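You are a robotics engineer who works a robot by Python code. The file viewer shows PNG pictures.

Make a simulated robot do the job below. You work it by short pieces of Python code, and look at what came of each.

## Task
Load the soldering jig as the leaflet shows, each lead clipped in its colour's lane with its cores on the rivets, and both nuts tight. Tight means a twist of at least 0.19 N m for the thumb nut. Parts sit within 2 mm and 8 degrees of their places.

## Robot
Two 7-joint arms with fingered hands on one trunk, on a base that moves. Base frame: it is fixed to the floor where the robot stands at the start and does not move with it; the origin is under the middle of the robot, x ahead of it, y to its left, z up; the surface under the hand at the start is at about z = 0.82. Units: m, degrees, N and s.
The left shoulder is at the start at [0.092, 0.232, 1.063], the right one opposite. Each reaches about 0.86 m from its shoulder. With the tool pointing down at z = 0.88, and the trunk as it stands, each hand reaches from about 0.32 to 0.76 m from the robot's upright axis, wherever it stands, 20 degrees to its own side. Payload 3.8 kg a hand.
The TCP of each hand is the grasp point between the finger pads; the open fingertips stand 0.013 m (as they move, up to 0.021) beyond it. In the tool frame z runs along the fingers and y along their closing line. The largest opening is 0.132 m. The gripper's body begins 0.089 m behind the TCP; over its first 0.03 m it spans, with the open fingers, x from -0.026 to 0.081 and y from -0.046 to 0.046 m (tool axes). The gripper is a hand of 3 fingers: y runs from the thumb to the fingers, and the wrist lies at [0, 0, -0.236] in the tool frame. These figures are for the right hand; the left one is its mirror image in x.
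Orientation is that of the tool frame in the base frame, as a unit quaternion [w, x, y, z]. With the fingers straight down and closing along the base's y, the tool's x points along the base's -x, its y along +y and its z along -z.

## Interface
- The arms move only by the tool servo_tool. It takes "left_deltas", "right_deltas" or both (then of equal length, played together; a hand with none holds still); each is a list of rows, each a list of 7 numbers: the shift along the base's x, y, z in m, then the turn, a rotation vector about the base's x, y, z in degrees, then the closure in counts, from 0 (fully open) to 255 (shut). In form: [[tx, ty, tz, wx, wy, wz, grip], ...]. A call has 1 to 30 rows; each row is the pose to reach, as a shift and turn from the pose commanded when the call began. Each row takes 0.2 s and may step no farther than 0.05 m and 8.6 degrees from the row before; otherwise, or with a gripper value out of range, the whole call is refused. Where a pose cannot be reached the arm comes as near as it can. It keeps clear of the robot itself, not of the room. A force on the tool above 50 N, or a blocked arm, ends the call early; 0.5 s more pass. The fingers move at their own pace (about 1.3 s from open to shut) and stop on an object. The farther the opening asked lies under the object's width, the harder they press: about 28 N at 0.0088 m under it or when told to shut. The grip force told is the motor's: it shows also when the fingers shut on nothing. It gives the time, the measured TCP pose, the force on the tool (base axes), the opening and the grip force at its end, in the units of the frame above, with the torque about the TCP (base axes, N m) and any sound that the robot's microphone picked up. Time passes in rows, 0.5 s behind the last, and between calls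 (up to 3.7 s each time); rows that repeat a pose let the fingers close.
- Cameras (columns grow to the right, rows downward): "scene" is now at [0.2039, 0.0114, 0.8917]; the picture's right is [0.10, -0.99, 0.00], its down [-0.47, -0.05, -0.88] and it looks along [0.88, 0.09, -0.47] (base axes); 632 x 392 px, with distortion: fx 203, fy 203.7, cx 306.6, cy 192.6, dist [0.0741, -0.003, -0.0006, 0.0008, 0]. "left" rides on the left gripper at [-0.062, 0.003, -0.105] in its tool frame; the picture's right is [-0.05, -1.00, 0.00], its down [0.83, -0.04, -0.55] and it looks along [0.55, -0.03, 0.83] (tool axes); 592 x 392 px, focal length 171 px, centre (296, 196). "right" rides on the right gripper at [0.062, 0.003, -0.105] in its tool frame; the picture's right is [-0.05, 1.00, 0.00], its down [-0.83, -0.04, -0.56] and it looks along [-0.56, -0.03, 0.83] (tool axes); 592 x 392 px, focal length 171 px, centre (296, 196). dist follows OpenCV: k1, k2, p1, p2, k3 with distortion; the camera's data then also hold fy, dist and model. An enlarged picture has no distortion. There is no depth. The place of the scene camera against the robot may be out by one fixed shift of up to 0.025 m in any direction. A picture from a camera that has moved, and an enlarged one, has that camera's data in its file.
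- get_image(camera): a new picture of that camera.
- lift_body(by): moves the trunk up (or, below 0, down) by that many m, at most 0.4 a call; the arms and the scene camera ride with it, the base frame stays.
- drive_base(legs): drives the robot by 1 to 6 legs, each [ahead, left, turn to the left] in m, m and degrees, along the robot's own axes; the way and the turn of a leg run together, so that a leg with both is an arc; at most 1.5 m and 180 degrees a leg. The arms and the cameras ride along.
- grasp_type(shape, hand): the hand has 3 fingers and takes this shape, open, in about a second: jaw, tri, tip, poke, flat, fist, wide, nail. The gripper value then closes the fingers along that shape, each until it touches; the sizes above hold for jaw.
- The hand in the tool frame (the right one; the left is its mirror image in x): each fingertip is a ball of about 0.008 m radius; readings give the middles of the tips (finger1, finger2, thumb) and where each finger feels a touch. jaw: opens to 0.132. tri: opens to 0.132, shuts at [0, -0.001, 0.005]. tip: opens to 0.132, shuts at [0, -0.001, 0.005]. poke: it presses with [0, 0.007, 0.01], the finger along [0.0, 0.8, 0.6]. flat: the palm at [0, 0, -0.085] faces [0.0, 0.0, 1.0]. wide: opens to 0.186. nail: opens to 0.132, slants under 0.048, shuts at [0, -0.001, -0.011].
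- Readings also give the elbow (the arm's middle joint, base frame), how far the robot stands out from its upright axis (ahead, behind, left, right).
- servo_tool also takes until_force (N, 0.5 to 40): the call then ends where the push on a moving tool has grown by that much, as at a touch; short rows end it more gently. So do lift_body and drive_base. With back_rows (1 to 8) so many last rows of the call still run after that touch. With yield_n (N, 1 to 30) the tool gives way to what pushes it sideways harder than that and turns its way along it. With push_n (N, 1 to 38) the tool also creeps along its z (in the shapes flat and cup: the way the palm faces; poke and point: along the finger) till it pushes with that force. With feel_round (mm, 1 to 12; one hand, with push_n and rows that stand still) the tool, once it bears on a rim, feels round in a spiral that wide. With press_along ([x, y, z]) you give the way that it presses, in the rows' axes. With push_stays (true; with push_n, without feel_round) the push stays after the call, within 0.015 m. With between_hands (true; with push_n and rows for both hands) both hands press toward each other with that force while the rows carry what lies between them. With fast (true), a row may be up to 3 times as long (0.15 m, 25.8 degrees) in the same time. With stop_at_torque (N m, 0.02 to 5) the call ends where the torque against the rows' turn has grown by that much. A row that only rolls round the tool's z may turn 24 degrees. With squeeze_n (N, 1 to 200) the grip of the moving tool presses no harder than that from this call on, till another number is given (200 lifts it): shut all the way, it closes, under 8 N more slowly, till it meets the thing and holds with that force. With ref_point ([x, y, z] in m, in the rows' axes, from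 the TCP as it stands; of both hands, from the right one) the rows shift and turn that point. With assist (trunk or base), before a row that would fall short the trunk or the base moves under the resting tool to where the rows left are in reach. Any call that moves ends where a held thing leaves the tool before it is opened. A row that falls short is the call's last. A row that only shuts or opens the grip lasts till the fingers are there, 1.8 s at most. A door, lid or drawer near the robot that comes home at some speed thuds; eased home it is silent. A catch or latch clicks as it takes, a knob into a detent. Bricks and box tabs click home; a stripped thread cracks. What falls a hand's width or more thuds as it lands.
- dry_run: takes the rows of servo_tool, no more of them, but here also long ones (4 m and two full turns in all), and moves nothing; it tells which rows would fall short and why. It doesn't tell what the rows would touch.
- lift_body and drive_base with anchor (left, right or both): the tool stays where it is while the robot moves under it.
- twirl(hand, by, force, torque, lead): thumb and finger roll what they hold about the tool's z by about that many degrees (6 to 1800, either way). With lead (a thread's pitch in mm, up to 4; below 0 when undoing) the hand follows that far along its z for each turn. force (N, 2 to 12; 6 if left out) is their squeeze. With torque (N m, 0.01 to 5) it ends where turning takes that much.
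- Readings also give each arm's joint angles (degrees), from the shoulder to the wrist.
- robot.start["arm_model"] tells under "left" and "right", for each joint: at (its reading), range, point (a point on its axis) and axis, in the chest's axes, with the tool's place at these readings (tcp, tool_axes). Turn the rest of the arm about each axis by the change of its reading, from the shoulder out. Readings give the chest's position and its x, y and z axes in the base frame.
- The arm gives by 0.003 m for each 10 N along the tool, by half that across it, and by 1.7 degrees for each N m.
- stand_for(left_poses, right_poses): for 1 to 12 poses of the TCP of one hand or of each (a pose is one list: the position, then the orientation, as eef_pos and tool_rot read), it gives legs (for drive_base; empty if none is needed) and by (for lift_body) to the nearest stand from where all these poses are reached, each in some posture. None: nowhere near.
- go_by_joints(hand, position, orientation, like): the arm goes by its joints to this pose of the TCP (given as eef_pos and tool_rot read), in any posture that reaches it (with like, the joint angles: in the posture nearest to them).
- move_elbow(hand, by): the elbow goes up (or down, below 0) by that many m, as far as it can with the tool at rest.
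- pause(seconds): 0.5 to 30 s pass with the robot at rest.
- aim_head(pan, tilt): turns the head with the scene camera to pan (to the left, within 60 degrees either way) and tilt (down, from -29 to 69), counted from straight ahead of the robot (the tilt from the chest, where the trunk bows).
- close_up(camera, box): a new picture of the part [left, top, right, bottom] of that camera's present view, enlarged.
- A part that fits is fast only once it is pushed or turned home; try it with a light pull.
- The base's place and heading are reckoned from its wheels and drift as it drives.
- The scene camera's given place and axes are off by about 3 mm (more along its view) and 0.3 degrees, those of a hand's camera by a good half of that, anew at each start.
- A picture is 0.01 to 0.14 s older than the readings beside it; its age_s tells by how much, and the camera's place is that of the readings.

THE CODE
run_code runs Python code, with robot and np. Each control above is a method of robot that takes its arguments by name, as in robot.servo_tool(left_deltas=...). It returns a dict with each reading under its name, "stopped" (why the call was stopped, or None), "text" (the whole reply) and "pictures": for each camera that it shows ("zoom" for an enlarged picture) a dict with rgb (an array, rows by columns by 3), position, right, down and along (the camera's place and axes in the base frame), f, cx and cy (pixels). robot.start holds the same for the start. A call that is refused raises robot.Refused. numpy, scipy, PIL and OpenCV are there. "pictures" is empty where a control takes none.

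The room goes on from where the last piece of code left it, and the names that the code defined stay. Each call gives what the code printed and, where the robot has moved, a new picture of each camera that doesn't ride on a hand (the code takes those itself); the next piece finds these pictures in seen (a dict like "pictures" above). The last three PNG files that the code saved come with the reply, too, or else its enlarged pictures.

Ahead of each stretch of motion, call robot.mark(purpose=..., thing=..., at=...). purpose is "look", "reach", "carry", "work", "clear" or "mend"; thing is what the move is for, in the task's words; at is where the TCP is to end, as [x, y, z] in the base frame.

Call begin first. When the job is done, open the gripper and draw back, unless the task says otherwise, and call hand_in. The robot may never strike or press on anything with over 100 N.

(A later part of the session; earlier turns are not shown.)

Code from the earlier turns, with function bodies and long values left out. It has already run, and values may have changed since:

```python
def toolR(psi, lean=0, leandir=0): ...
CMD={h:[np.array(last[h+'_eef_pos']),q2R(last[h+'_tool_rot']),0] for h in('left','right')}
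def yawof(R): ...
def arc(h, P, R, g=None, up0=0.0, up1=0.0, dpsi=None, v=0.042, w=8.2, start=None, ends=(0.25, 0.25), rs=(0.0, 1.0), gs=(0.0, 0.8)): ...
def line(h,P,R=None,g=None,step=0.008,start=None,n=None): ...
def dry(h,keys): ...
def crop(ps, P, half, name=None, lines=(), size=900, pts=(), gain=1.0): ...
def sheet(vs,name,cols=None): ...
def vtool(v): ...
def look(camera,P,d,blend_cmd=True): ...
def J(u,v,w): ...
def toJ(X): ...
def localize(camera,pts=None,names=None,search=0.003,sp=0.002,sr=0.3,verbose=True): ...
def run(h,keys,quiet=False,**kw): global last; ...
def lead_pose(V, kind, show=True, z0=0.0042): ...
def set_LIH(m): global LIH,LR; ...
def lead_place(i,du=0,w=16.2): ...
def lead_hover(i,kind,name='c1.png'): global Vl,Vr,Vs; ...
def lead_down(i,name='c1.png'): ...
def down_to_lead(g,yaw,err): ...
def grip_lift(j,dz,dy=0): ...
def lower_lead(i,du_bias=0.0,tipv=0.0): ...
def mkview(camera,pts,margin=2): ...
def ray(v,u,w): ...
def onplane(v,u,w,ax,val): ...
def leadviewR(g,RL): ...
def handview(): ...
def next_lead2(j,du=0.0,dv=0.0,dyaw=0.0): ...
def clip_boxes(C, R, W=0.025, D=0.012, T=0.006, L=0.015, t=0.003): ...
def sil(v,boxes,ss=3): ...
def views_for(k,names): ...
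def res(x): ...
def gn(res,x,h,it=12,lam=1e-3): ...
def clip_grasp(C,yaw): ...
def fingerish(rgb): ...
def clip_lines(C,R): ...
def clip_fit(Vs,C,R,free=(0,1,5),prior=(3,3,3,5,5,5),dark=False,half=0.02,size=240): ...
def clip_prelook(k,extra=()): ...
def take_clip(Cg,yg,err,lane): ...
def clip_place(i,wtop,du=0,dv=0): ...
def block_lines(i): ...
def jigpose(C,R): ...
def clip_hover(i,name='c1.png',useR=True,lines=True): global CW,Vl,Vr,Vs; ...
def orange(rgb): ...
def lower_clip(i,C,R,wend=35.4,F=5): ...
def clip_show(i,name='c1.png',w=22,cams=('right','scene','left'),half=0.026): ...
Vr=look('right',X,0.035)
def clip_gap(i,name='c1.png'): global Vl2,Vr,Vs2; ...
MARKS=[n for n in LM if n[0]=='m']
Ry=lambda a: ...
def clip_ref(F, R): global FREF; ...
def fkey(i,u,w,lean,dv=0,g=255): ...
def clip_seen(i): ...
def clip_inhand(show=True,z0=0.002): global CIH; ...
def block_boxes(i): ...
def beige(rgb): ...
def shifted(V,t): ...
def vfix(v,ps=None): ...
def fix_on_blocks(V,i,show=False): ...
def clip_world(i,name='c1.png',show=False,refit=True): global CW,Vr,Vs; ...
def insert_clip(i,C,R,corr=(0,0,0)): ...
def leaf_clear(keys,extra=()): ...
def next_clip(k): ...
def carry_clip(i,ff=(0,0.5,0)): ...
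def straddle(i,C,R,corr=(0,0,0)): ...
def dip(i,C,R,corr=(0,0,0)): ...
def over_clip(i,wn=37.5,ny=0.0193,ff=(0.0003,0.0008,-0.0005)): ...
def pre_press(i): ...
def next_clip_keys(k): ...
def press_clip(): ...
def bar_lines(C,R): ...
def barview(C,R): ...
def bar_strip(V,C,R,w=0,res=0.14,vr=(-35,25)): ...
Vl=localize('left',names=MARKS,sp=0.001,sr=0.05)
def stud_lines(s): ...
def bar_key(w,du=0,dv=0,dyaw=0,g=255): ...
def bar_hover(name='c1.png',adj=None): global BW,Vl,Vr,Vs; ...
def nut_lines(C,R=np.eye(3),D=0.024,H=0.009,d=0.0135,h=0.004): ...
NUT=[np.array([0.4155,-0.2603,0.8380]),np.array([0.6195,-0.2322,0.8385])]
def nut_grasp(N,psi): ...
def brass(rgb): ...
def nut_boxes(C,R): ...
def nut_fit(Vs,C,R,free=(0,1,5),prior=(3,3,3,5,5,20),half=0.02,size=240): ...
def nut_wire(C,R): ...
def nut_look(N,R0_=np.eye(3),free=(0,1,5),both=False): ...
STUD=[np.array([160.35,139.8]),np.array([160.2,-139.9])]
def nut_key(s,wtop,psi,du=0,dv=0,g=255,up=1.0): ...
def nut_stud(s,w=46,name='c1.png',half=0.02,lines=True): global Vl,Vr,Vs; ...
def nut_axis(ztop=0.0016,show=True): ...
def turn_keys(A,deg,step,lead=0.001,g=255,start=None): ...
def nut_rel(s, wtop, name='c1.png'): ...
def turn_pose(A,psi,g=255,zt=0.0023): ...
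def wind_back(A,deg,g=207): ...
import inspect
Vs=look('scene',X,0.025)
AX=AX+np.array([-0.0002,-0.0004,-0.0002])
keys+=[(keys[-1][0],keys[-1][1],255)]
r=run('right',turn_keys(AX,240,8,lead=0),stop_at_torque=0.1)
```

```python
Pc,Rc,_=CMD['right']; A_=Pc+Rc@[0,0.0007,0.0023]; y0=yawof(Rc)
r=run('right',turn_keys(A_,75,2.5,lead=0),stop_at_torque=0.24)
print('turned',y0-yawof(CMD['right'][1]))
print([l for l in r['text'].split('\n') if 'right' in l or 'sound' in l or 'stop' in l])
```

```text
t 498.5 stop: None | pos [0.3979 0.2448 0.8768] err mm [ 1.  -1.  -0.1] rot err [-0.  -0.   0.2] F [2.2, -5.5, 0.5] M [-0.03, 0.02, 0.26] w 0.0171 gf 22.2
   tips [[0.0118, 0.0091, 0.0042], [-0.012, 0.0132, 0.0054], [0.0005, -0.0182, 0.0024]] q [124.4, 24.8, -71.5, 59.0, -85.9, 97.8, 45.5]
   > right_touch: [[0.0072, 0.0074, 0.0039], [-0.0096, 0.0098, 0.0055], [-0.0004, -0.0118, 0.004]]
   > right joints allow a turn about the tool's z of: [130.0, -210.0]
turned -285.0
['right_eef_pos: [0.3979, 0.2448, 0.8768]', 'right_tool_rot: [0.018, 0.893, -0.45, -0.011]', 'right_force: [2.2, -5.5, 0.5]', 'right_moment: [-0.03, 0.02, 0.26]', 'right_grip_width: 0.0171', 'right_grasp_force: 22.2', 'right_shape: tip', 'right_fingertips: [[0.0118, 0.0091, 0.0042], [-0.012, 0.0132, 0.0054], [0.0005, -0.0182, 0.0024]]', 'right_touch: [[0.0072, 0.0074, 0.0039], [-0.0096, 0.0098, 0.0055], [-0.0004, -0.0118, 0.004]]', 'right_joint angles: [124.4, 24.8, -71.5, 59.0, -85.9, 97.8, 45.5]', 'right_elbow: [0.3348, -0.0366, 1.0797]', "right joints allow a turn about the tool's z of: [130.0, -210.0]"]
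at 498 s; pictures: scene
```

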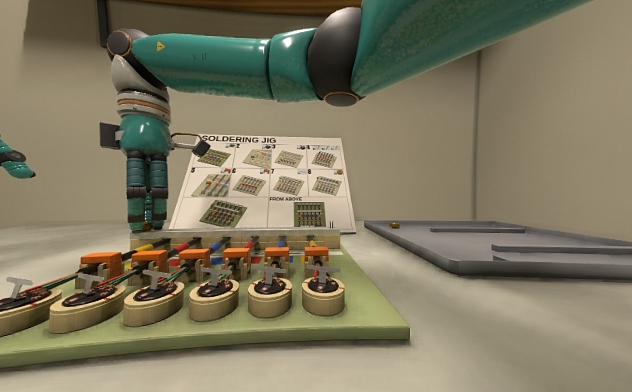

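```python
Vr_old=Vr; Vs_old=Vs
X=J(*STUD[0],40)
nut_stud(0,w=40,lines=False,name='c2.png')
sheet([crop(vfix(V),X,0.02,size=(700,700),gain=1.3) for V in (Vr_old,Vr)],'c1.png')
```

```text
tool-cmd [ 0.49 -0.56  0.21] nut top [159.8 139.1  43.2] collar [159.8 139.1  30.2]
at 498 s; pictures: c2.png, c1.png
```

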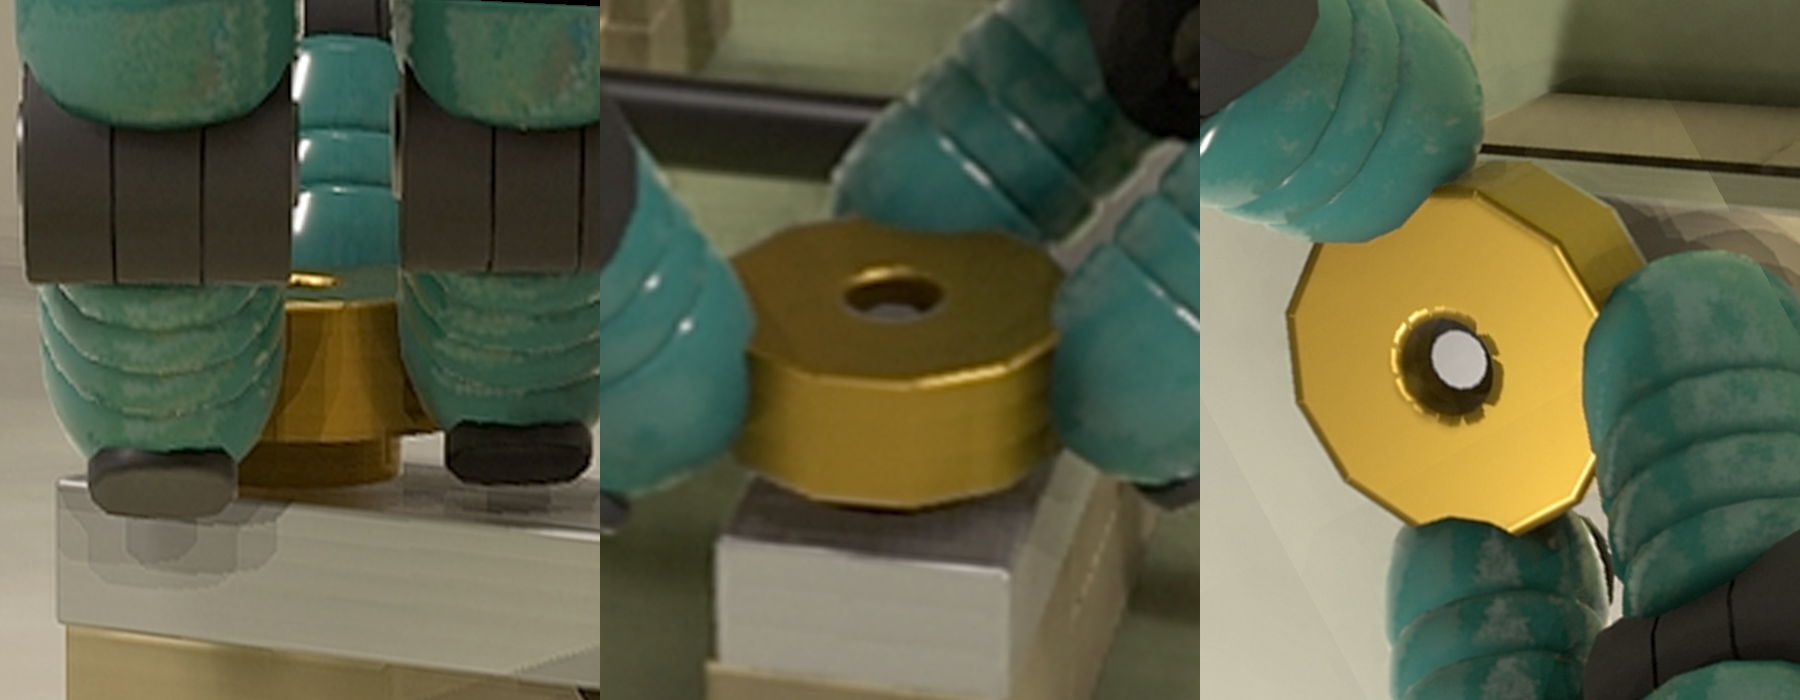

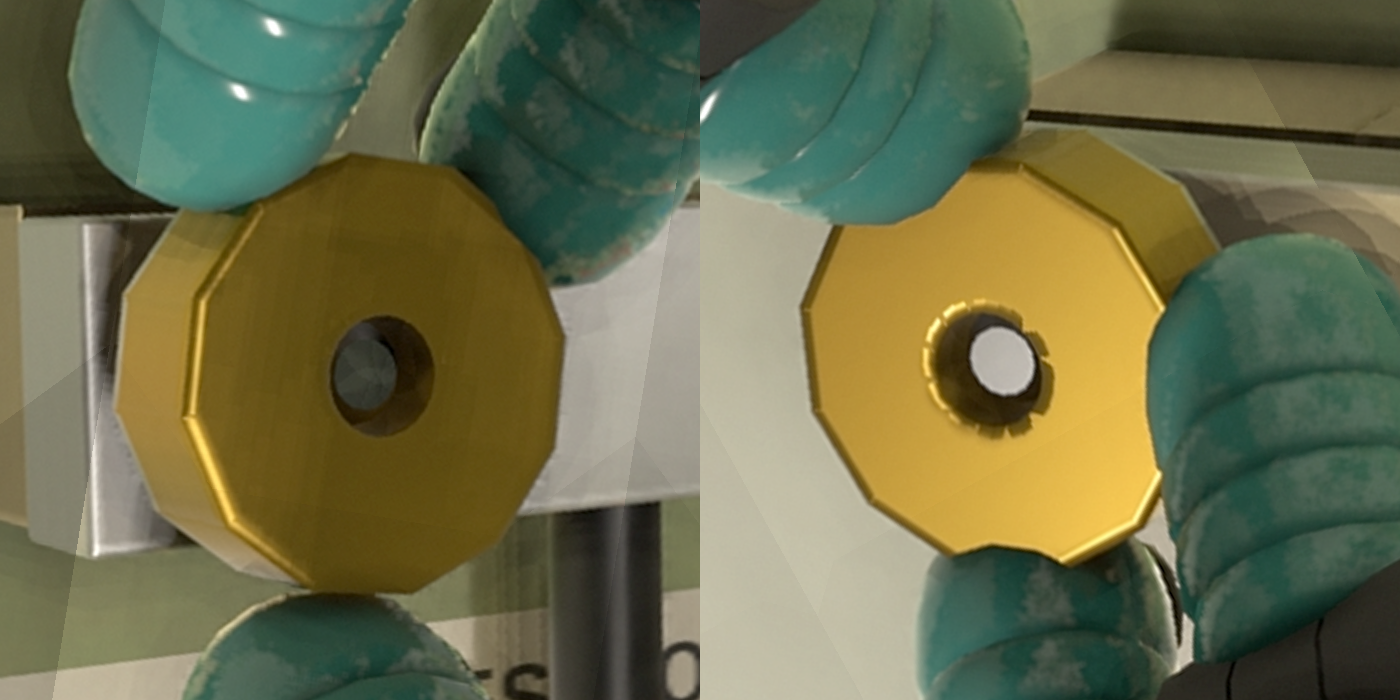

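```python
Pc,Rc,_=CMD['right']; A_=Pc+Rc@[0,0.0007,0.0023]; y0=yawof(Rc)
keys=turn_keys(A_,24,3,lead=0); keys+=[keys[-1]]*2
r=run('right',keys,stop_at_torque=0.1)
print('turned',(y0-yawof(CMD['right'][1]))%360)
print([l for l in r['text'].split('\n') if 'right' in l or 'sound' in l or 'stop' in l])
```

```text
t 500.6 stop: None | pos [0.3982 0.2424 0.8772] err mm [ 1.1 -3.1  0.3] rot err [-0.2  0.1  0. ] F [-0.8, -7.0, 0.1] M [-0.04, 0.01, 0.11] w 0.0165 gf 21.7
   tips [[0.0117, 0.0056, 0.0032], [-0.0125, 0.0162, 0.0055], [-0.0006, -0.0173, 0.0025]] q [124.2, 25.8, -71.5, 60.1, -85.1, 97.2, 69.9]
   > left_mean force: [0.02, -0.47, -0.27]
   > right_mean force: [0.44, -7.06, 0.08]
   > right_touch: [[0.0056, 0.0047, 0.0026], [-0.0102, 0.0116, 0.0047], [-0.0018, -0.0115, 0.003]]
   > right joints allow a turn about the tool's z of: [100.0, -240.0]
turned 24.000000000000014
['right_eef_pos: [0.3982, 0.2424, 0.8772]', 'right_tool_rot: [0.017, 0.779, -0.627, -0.014]', 'right_force: [-0.8, -7.0, 0.1]', 'right_mean force: [0.44, -7.06, 0.08]', 'right_moment: [-0.04, 0.01, 0.11]', 'right_grip_width: 0.0165', 'right_grasp_force: 21.7', 'right_shape: tip', 'right_fingertips: [[0.0117, 0.0056, 0.0032], [-0.0125, 0.0162, 0.0055], [-0.0006, -0.0173, 0.0025]]', 'right_touch: [[0.0056, 0.0047, 0.0026], [-0.0102, 0.0116, 0.0047], [-0.0018, -0.0115, 0.003]]', 'right_joint angles: [124.2, 25.8, -71.5, 60.1, -85.1, 97.2, 69.9]', 'right_elbow: [0.3358, -0.0423, 1.0793]', "right joints allow a turn about the tool's z of: [100.0, -240.0]"]
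at 501 s; pictures: scene
```

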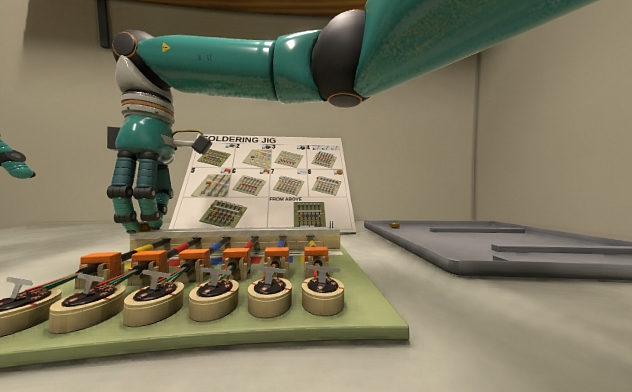

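```python
Vr_498=Vr; Vl_498=Vl; Vs_498=Vs
nut_stud(0,w=40,lines=False,name='c2.png')
X=J(*STUD[0],40)
sheet([crop(vfix(V),X,0.02,size=(800,700),gain=1.5) for V in (Vl_498,Vl)],'c1.png')
for V in (Vr_old,Vr_498,Vr):
    P_,R_=vtool(V); print(np.round(P_,4),round(yawof(R_),1))
```

```text
tool-cmd [ 0.01 -1.55  0.56] nut top [159.4 138.4  43.5] collar [159.4 138.3  30.5]
[0.3963 0.2456 0.8793] -96.5
[0.3974 0.2453 0.8771] 126.4
[0.3971 0.244  0.8775] 102.3
at 501 s; pictures: c2.png, c1.png
```

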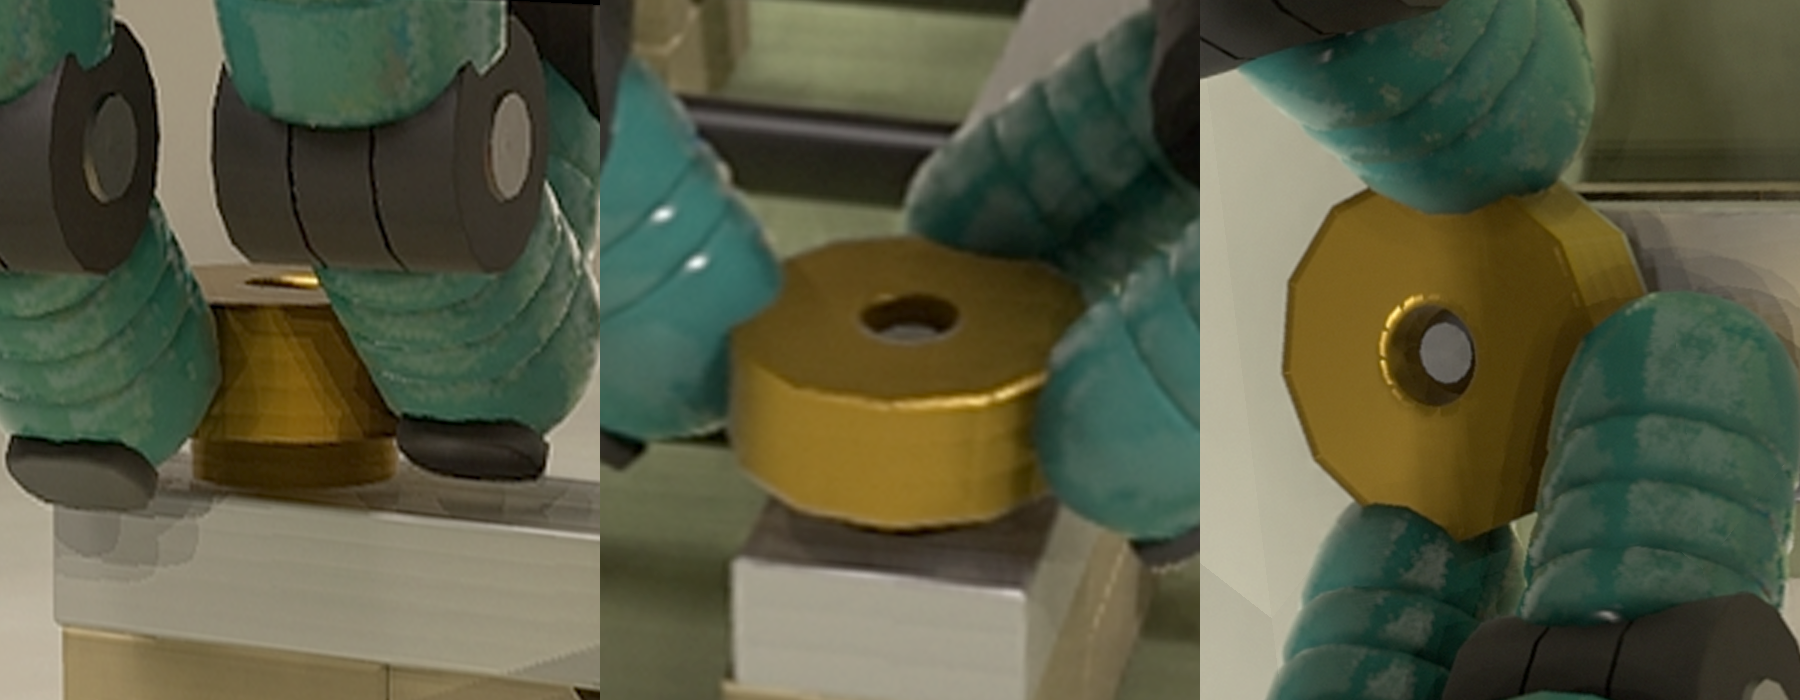

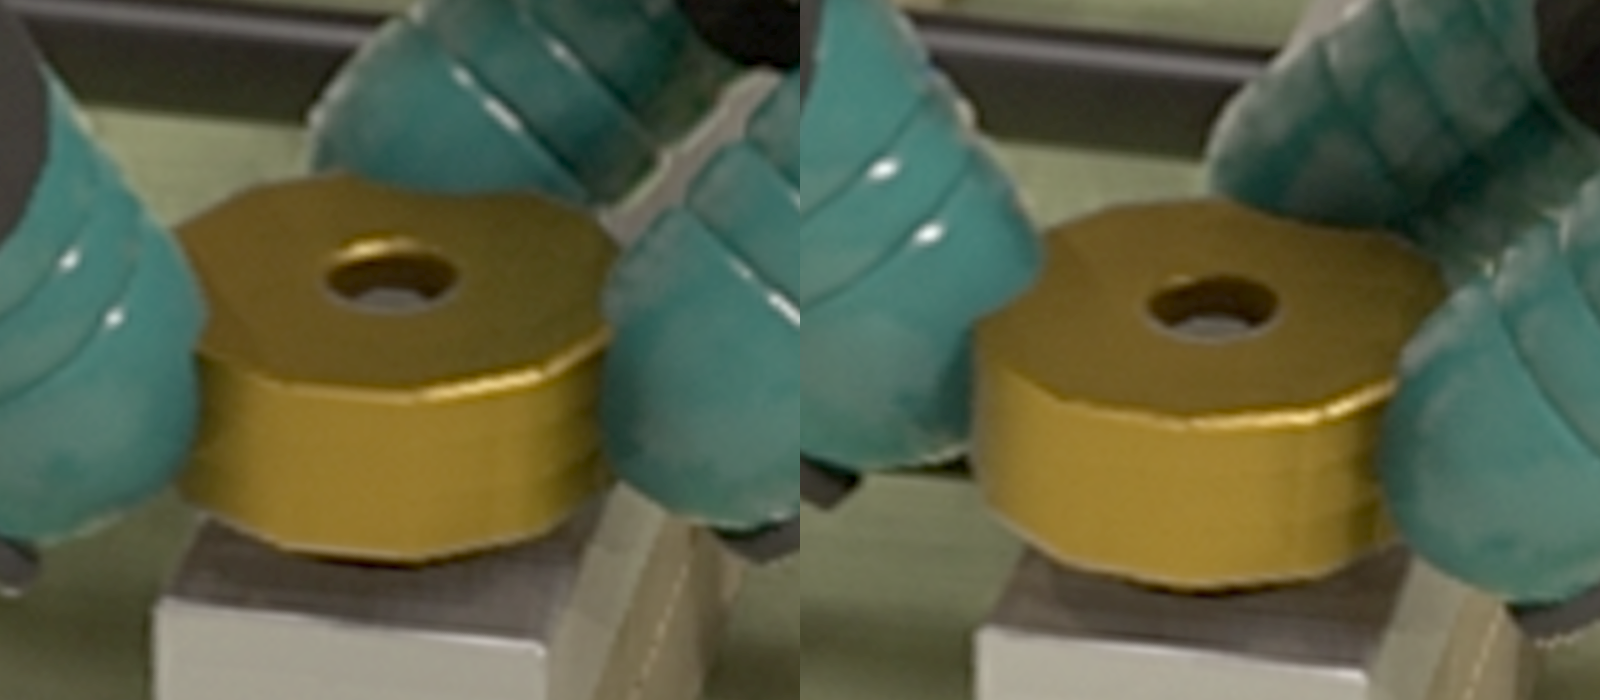

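```python
C_,P_,R_=nut_rel(0,43.7)
print(MARKS)
for V in (Vr_old,Vr_498,Vr):
    P1,R1=vtool(V); C1,Rn1=nut_fit([V],J(*STUD[0],43.7),np.eye(3),free=(0,1,5)); print(np.round(C1,4),toJ(C1),np.round((C1-P1)@R1*1e3,2),round(np.degrees(np.arctan2(Rn1[1,0],Rn1[0,0])),1))
```

```text
fit {'x': 0.16, 'y': 3.37, 'rz': -8.76} rms 0.322
tool-cmd [ 0.01 -1.55  0.56] nut [160.6 143.2  43.7] in tool [-5.05 -0.83  1.5 ]
['m0a', 'm0b', 'm1a', 'm1b', 'm2a', 'm2b', 'm3a', 'm3b', 'm4a', 'm4b', 'm5a', 'm5b']
fit {'x': -1.54, 'y': -0.02, 'rz': 7.29} rms 0.338
[0.395  0.2457 0.8759] [158.8 139.8  43.7] [-0.12 -1.36  3.37] 7.3
fit {'x': -0.18, 'y': 2.33, 'rz': 15.08} rms 0.414
[0.3964 0.248  0.8759] [160.2 142.1  43.7] [-2.82 -0.87  1.17] 15.1
fit {'x': 0.15, 'y': 3.38, 'rz': -9.64} rms 0.334
[0.3967 0.2491 0.8759] [160.6 143.2  43.7] [-5.06 -0.83  1.5 ] -9.6
at 501 s; pictures: c1.png
```

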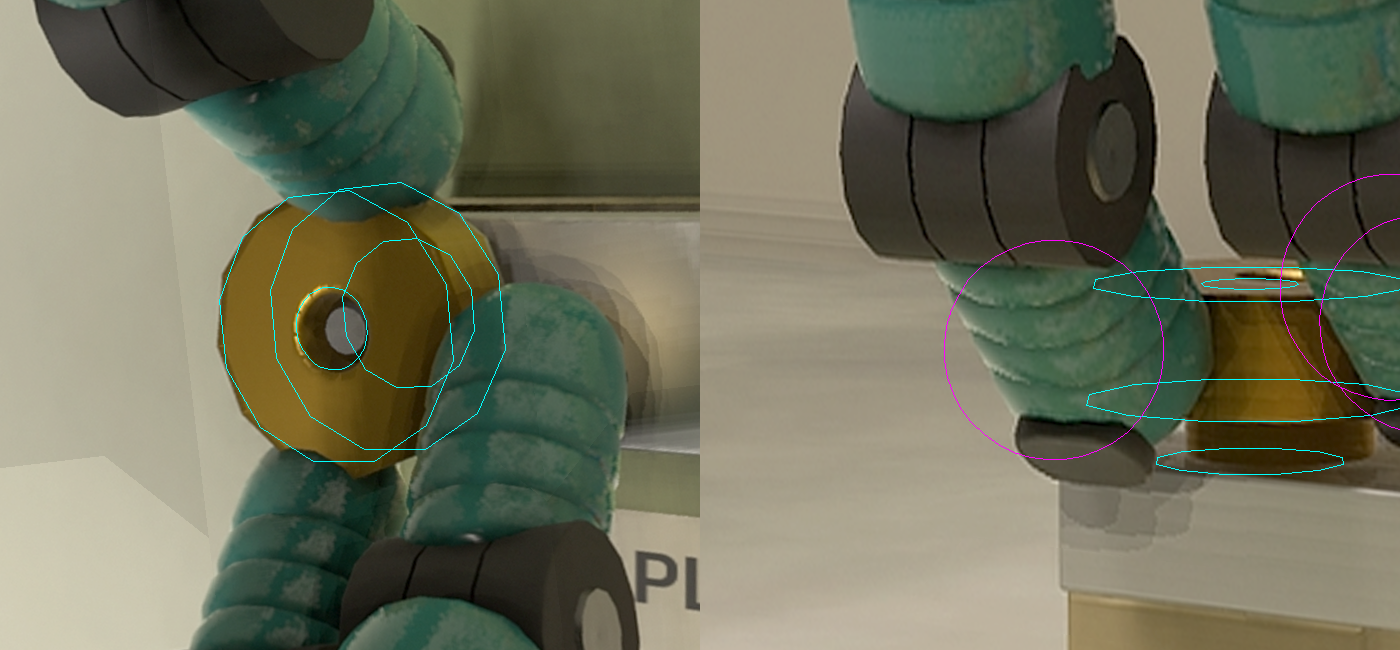

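```python
Pc,Rc,_=CMD['right']
robot.mark(purpose='work',thing='left thumb nut',at=[float(x) for x in Pc+[0,0.001,0.0012]])
P1=Pc+[-0.0003,0.0008,0.0012]
r=run('right',[(Pc,Rc,204),(P1,Rc,204),(P1,Rc,204)],squeeze_n=200)
print(r['right_moment'])
```

```text
t 503.4 stop: None | pos [0.3972 0.2465 0.8794] err mm [0.4 0.2 1.3] rot err [ 0.2 -0.4  0. ] F [0.6, 0.2, -0.3] M [-0.01, 0.0, 0.0] w 0.0271 gf 0.1
   tips [[0.0121, 0.0197, 0.0042], [-0.012, 0.022, 0.0047], [-0.0001, -0.021, 0.0041]] q [124.4, 25.7, -71.5, 60.5, -85.4, 96.8, 70.4]
   > right_touch: [-, -, [-0.0002, -0.0131, 0.0039]]
   > right joints allow a turn about the tool's z of: [100.0, -240.0]
[-0.01, 0.0, 0.0]
at 503 s; pictures: scene
```

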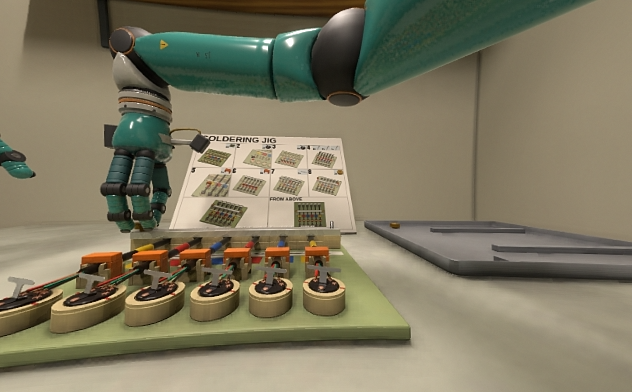

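```python
C_,P_,R_=nut_rel(0,43.9)
Vloc=localize('scene',names=MARKS,sp=0.002,sr=0.3)
```

```text
fit {'x': 0.75, 'y': 0.61, 'rz': 9.18} rms 0.351
tool-cmd [ 0.15 -0.4   0.64] nut [161.1 140.4  43.9] in tool [-0.28 -0.58  2.61]
scene 7 of 7 med 0.06 [-0.59 -0.04 -0.1 ] [ 0.03  0.12 -0.08]
at 503 s; pictures: c1.png
```

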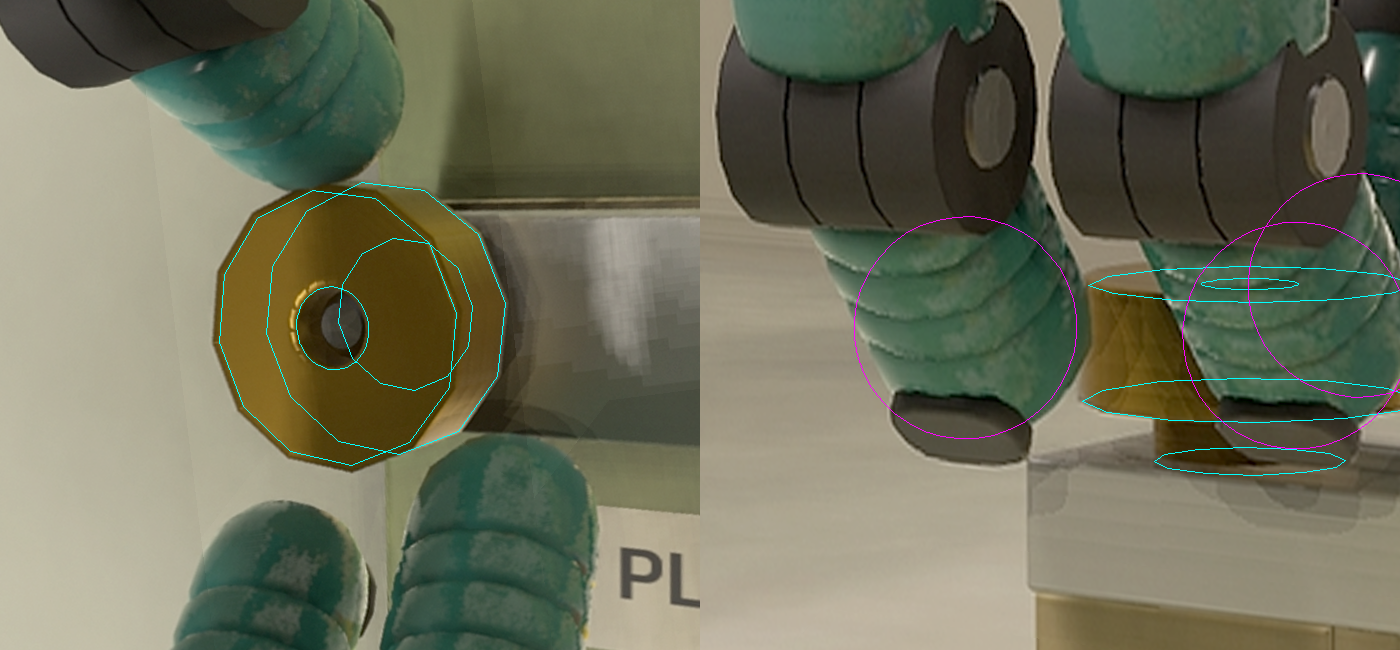

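```python
Pc,Rc,_=CMD['right']
P1=Pc+Rc@np.array([-0.0010,-0.0011,0.0])
r=run('right',[(P1,Rc,204),(P1,Rc,255),(P1,Rc,255)],squeeze_n=200)
Vl_a=look('left',J(*STUD[0],40),0.035)
Pc,Rc,_=CMD['right']; A_=Pc+Rc@[0.0007,0.0005,0.0023]; y0=yawof(Rc)
r=run('right',turn_keys(A_,30,2,lead=0),stop_at_torque=0.27)
print('turned',(y0-yawof(CMD['right'][1]))%360, r['right_moment'])
```

```text
t 505.1 stop: None | pos [0.3985 0.2485 0.8788] err mm [0.9 1.  0.7] rot err [ 0.1 -0.3  0.3] F [-2.5, 0.2, -1.0] M [-0.03, 0.02, 0.1] w 0.018 gf 28.3
   tips [[0.0123, 0.0148, 0.0051], [-0.0119, 0.0115, 0.0042], [-0.0001, -0.0169, 0.0022]] q [124.5, 25.2, -71.5, 59.5, -85.4, 96.7, 69.7]
   > left_mean force: [0.49, -0.17, -0.69]
   > right_mean force: [-1.7, 1.25, 0.11]
   > right_touch: [[0.0098, 0.0097, 0.0047], [-0.0073, 0.0082, 0.0043], [0.0024, -0.012, 0.002]]
   > right joints allow a turn about the tool's z of: [100.0, -240.0]
t 509.6 stop: None | pos [0.3962 0.245  0.8781] err mm [-1.8 -2.2  0. ] rot err [-0.1 -0.1  0.6] F [-3.2, -6.0, 0.2] M [0.04, 0.04, 0.34] w 0.0178 gf 28.2
   tips [[0.0124, 0.01, 0.0038], [-0.0119, 0.0145, 0.0052], [-0.0001, -0.0169, 0.0022]] q [124.2, 26.7, -71.7, 61.8, -84.8, 95.7, 100.2]
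   > right_touch: [[0.0066, 0.0082, 0.0037], [-0.0097, 0.0099, 0.0049], [0.0004, -0.0116, 0.0031]]
   > right joints allow a turn about the tool's z of: [70.0, -270.0]
turned 29.999999999999986 [0.04, 0.04, 0.34]
at 510 s; pictures: scene, 3407_zoom.png
```

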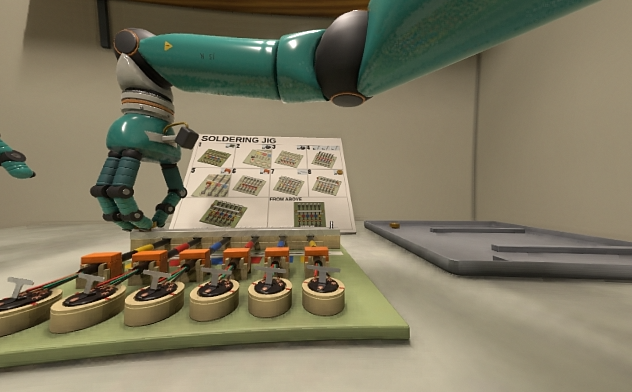

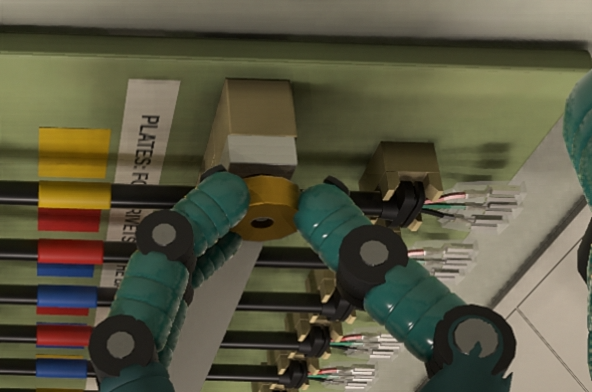

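```python
X=J(*STUD[0],40); Vl_b=look('left',X,0.035)
sheet([crop(vfix(V),X,0.02,size=(800,700),gain=1.5) for V in (Vl_a,Vl_b)],'c1.png')
N=np.array(NUT[1]); print(N)
Vs=look('scene',N,0.05)
sheet([crop(vfix(Vs),N,0.05,lines=nut_wire(N,np.eye(3)),size=(1200,600),gain=1.4)],'c2.png')
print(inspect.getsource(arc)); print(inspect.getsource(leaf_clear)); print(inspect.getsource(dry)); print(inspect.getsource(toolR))
print(CMD['right'],yawof(CMD['right'][1]))
```

```text
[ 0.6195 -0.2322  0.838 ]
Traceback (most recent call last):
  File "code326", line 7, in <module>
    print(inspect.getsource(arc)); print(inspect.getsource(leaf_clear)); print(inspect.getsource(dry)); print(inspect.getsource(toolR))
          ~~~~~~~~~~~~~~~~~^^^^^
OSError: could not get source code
at 510 s; pictures: c1.png, c2.png
```

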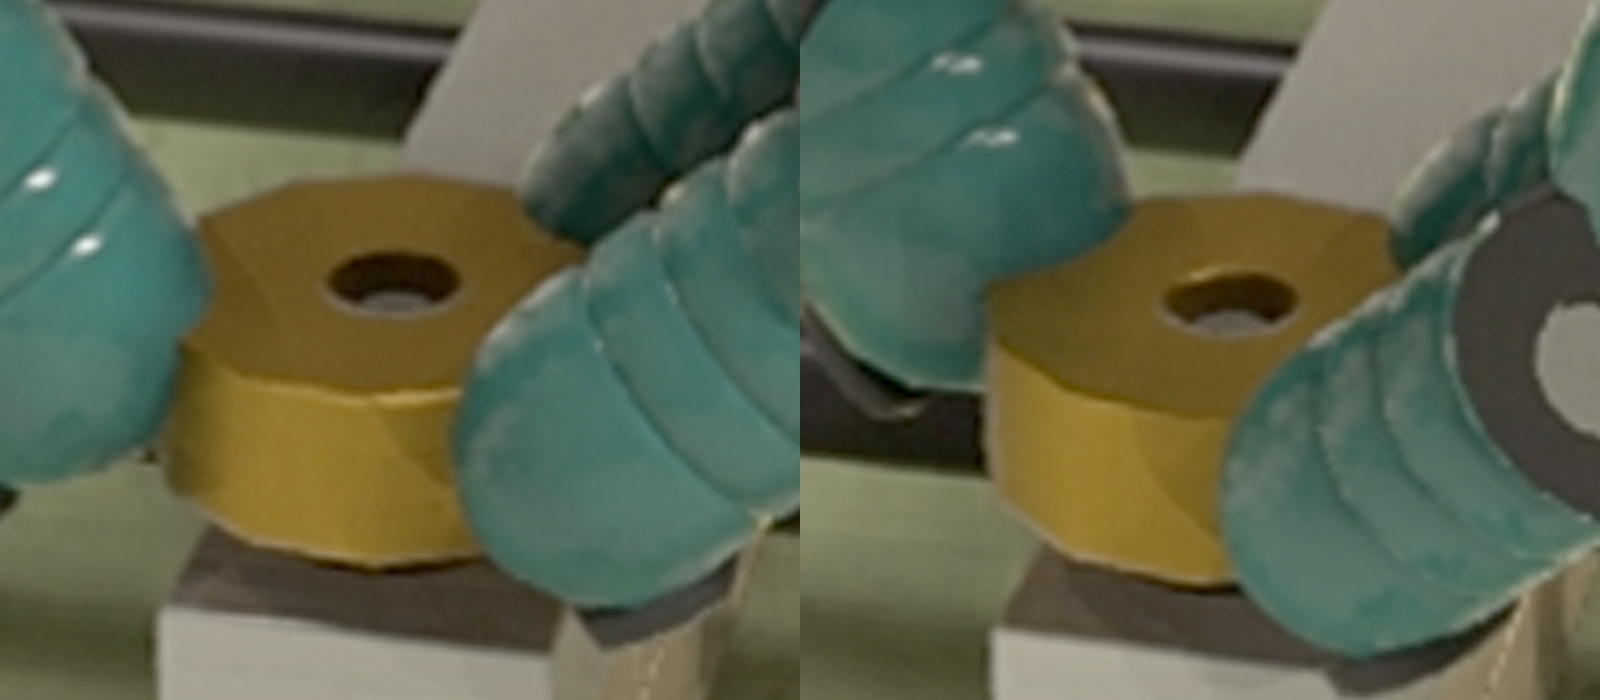

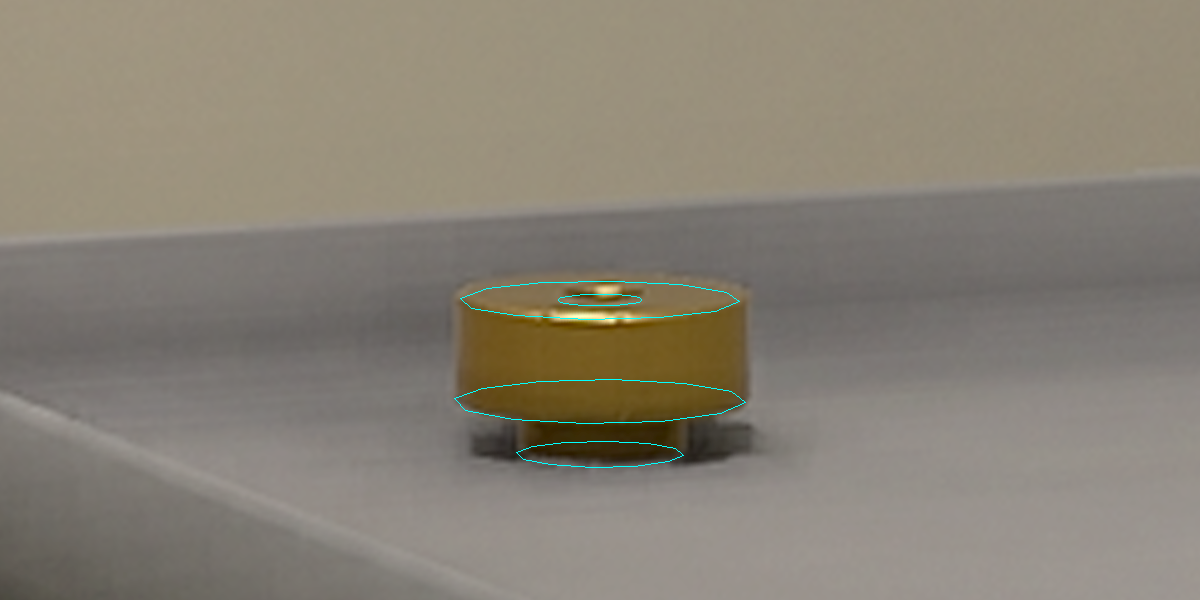

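```python
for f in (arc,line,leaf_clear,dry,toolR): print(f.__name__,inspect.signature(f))
Pc,Rc,_=CMD['right']; print(Pc,yawof(Rc))
import dis
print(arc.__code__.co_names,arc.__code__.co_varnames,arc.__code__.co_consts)
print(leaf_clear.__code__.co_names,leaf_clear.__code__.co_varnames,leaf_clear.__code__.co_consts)
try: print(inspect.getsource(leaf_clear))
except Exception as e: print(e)
```

```text
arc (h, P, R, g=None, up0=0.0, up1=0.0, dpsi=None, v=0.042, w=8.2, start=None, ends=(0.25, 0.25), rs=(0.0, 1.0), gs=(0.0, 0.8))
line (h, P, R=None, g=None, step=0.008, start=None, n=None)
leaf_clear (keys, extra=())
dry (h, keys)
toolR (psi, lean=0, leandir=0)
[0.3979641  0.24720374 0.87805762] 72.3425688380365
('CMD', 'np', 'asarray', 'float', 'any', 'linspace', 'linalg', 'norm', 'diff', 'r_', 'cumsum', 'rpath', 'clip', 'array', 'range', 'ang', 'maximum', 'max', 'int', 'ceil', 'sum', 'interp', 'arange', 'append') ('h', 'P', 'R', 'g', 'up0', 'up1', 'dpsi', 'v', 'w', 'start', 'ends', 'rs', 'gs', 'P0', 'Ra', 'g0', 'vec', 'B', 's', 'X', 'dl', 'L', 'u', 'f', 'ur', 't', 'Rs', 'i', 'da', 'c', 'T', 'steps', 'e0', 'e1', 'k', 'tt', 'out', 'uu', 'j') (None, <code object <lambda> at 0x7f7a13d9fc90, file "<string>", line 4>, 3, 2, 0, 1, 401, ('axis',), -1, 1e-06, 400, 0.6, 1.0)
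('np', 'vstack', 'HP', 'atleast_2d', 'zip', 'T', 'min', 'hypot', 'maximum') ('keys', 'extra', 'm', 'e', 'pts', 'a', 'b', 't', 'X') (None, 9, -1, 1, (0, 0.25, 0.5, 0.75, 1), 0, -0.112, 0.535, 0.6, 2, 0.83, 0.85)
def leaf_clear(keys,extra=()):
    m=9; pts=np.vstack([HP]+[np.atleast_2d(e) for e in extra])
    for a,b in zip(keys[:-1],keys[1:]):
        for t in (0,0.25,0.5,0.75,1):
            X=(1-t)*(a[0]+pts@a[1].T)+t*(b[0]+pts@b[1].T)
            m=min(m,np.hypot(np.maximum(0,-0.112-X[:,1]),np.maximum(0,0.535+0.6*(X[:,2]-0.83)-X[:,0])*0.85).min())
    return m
at 510 s; pictures: none, as the robot has not moved
```

```python
N=np.array(NUT[1]); Pg,Rg=nut_grasp(N,181); b=N[0]-0.50
Pc,Rc,_=CMD['right']
k0=[(Pc,Rc,203),(Pc+[0,0,0.012],Rc,203)]
keys=k0+arc('right',Pg+[0,0,0.020],Rg,g=207,up0=np.array([0,-0.01,0.07]),up1=np.array([-b*1.25,-b*0.5,0.04]),dpsi=181-yawof(Rc),start=k0[-1])
print(len(keys),leaf_clear(keys))
for k in keys: print(np.round(k[0],3),round(yawof(k[1])),k[2])
print(dry('right',keys))
```

```text
19 0.03429148670786352
[0.398 0.247 0.878] 72 203
[0.398 0.247 0.89 ] 72 203
[0.398 0.243 0.899] 74 203.08503401360545
[0.401 0.222 0.91 ] 79 203.2891156462585
[0.407 0.184 0.918] 86 203.62925170068027
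[0.414 0.145 0.921] 93 203.96938775510205
[0.422 0.106 0.922] 101 204.3095238095238
[0.431 0.067 0.921] 108 204.64965986394557
[0.44  0.028 0.92 ] 116 204.98979591836735
[ 0.45  -0.01   0.917] 123 205.32993197278913
[ 0.462 -0.048  0.913] 130 205.67006802721087
[ 0.475 -0.085  0.909] 138 206.01020408163265
[ 0.489 -0.122  0.903] 145 206.35034013605443
[ 0.507 -0.157  0.897] 153 206.69047619047618
[ 0.527 -0.19   0.889] 160 207.0
[ 0.553 -0.219  0.88 ] 167 207.0
[ 0.588 -0.235  0.869] 175 207.0
[ 0.61  -0.234  0.862] 179 207.0
[ 0.619 -0.231  0.86 ] -179 207
every row is in reach
None
at 510 s; pictures: scene
```

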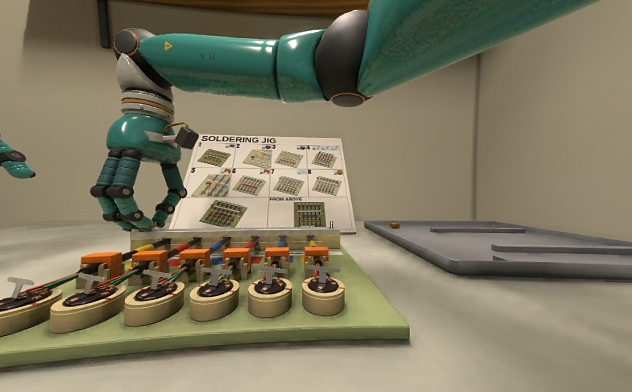

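```python
robot.mark(purpose='clear',thing='left thumb nut',at=[float(x) for x in k0[-1][0]])
r=run('right',keys[:1],quiet=True)
print(r['right_moment'],r['right_force'],r['right_grip_width'])
robot.mark(purpose='reach',thing='second thumb nut',at=[float(x) for x in keys[-1][0]])
r=run('right',keys[1:])
```

```text
[0.01, -0.01, 0.03] [0.2, -0.8, -0.3] 0.023
t 515.4 stop: None | pos [ 0.6181 -0.2311  0.8578] err mm [-1.4 -0.5 -1.8] rot err [ 0.4  0.3 -0.1] F [0.4, 0.2, -0.2] M [0.01, -0.01, -0.02] w 0.0249 gf 0.1
   tips [[0.0115, 0.0198, 0.0052], [-0.0118, 0.0213, 0.0058], [-0.0002, -0.0212, 0.0049]] q [103.5, 75.1, -63.0, 57.0, -91.4, 97.0, -64.5]
   > right joints allow a turn about the tool's z of: [230.0, -100.0]
at 515 s; pictures: scene
```

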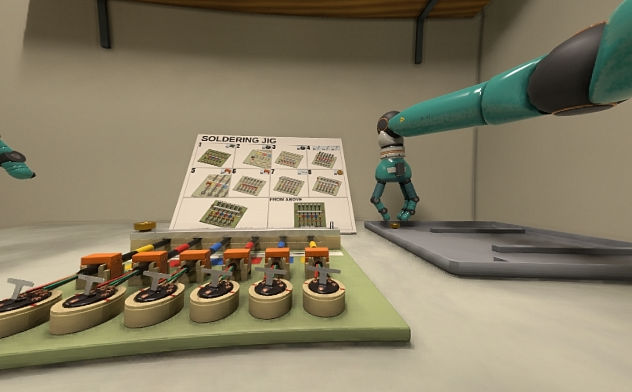

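```python
Cn,Rn,err,P_,R_=nut_look(N)
X=J(*STUD[0],36); Vs=look('scene',X,0.03); Vl=look('left',X,0.03)
sheet([crop(vfix(V),X,0.025,size=(800,700),gain=1.4) for V in (Vs,Vl)],'c2.png')
```

```text
tool-cmd [-0.57 -0.49 -0.76]
fit {'x': 0.72, 'y': 0.09, 'rz': 12.38} rms 0.086
[ 0.62022022 -0.23210731  0.838     ] in tool [ 1.35  0.17 20.89] [-0.003  0.042 -0.999]
at 515 s; pictures: c1.png, c2.png
```

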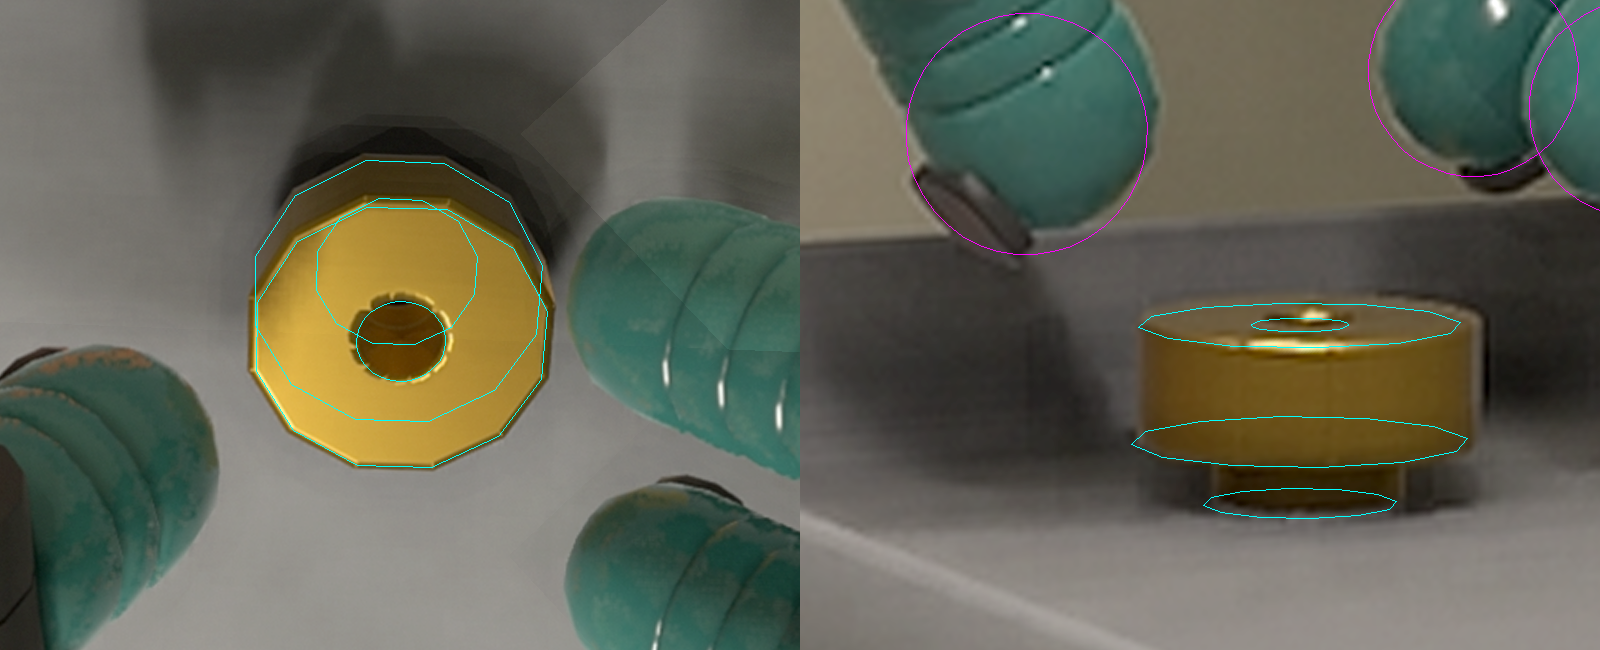

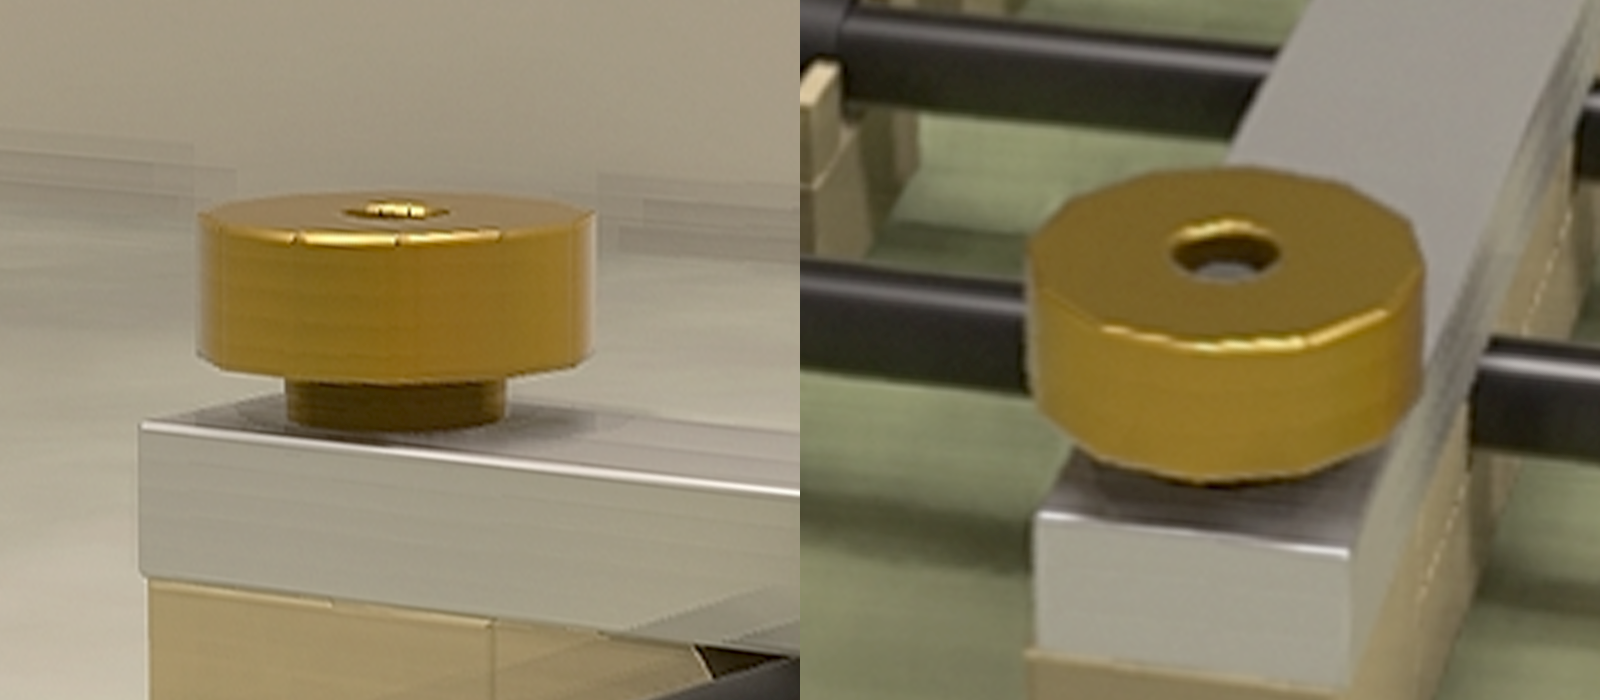

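```python
Pg,Rg=nut_grasp(Cn,181); Pg=Pg-np.array([err[0],err[1],-0.0003])
robot.mark(purpose='reach',thing='second thumb nut',at=[float(x) for x in Pg])
Pc,Rc,_=CMD['right']
keys=[(np.r_[Pg[:2],z],Rg,207) for z in (Pg[2]+0.012,Pg[2]+0.005,Pg[2]+0.0015,Pg[2])]
r=run('right',keys,until_force=3)
```

```text
t 516.8 stop: None | pos [ 0.6211 -0.2288  0.841 ] err mm [0.3 1.2 1.1] rot err [ 0.3  0.1 -0.1] F [0.0, 0.1, -0.5] M [-0.02, 0.01, 0.0] w 0.0249 gf 0.0
   tips [[0.0115, 0.0198, 0.0052], [-0.0118, 0.0213, 0.0058], [-0.0002, -0.0212, 0.0049]] q [101.8, 74.4, -63.2, 57.0, -91.5, 94.9, -64.2]
   > right joints allow a turn about the tool's z of: [230.0, -100.0]
at 517 s; pictures: scene
```

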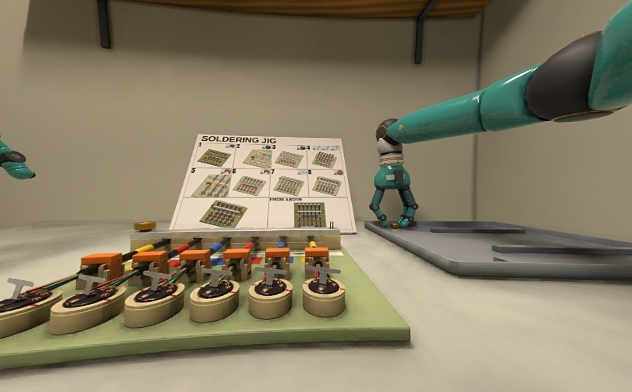

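```python
Cn2,Rn2,err,P_,R_=nut_look(Cn,Rn,free=(0,1))
```

```text
tool-cmd [-0.36 -0.28  0.45]
fit {'x': 0.27, 'y': -1.13} rms 0.211
[ 0.62049056 -0.23323525  0.838     ] in tool [0.05 2.83 2.5 ] [ 0.     0.044 -0.999]
at 517 s; pictures: c1.png
```

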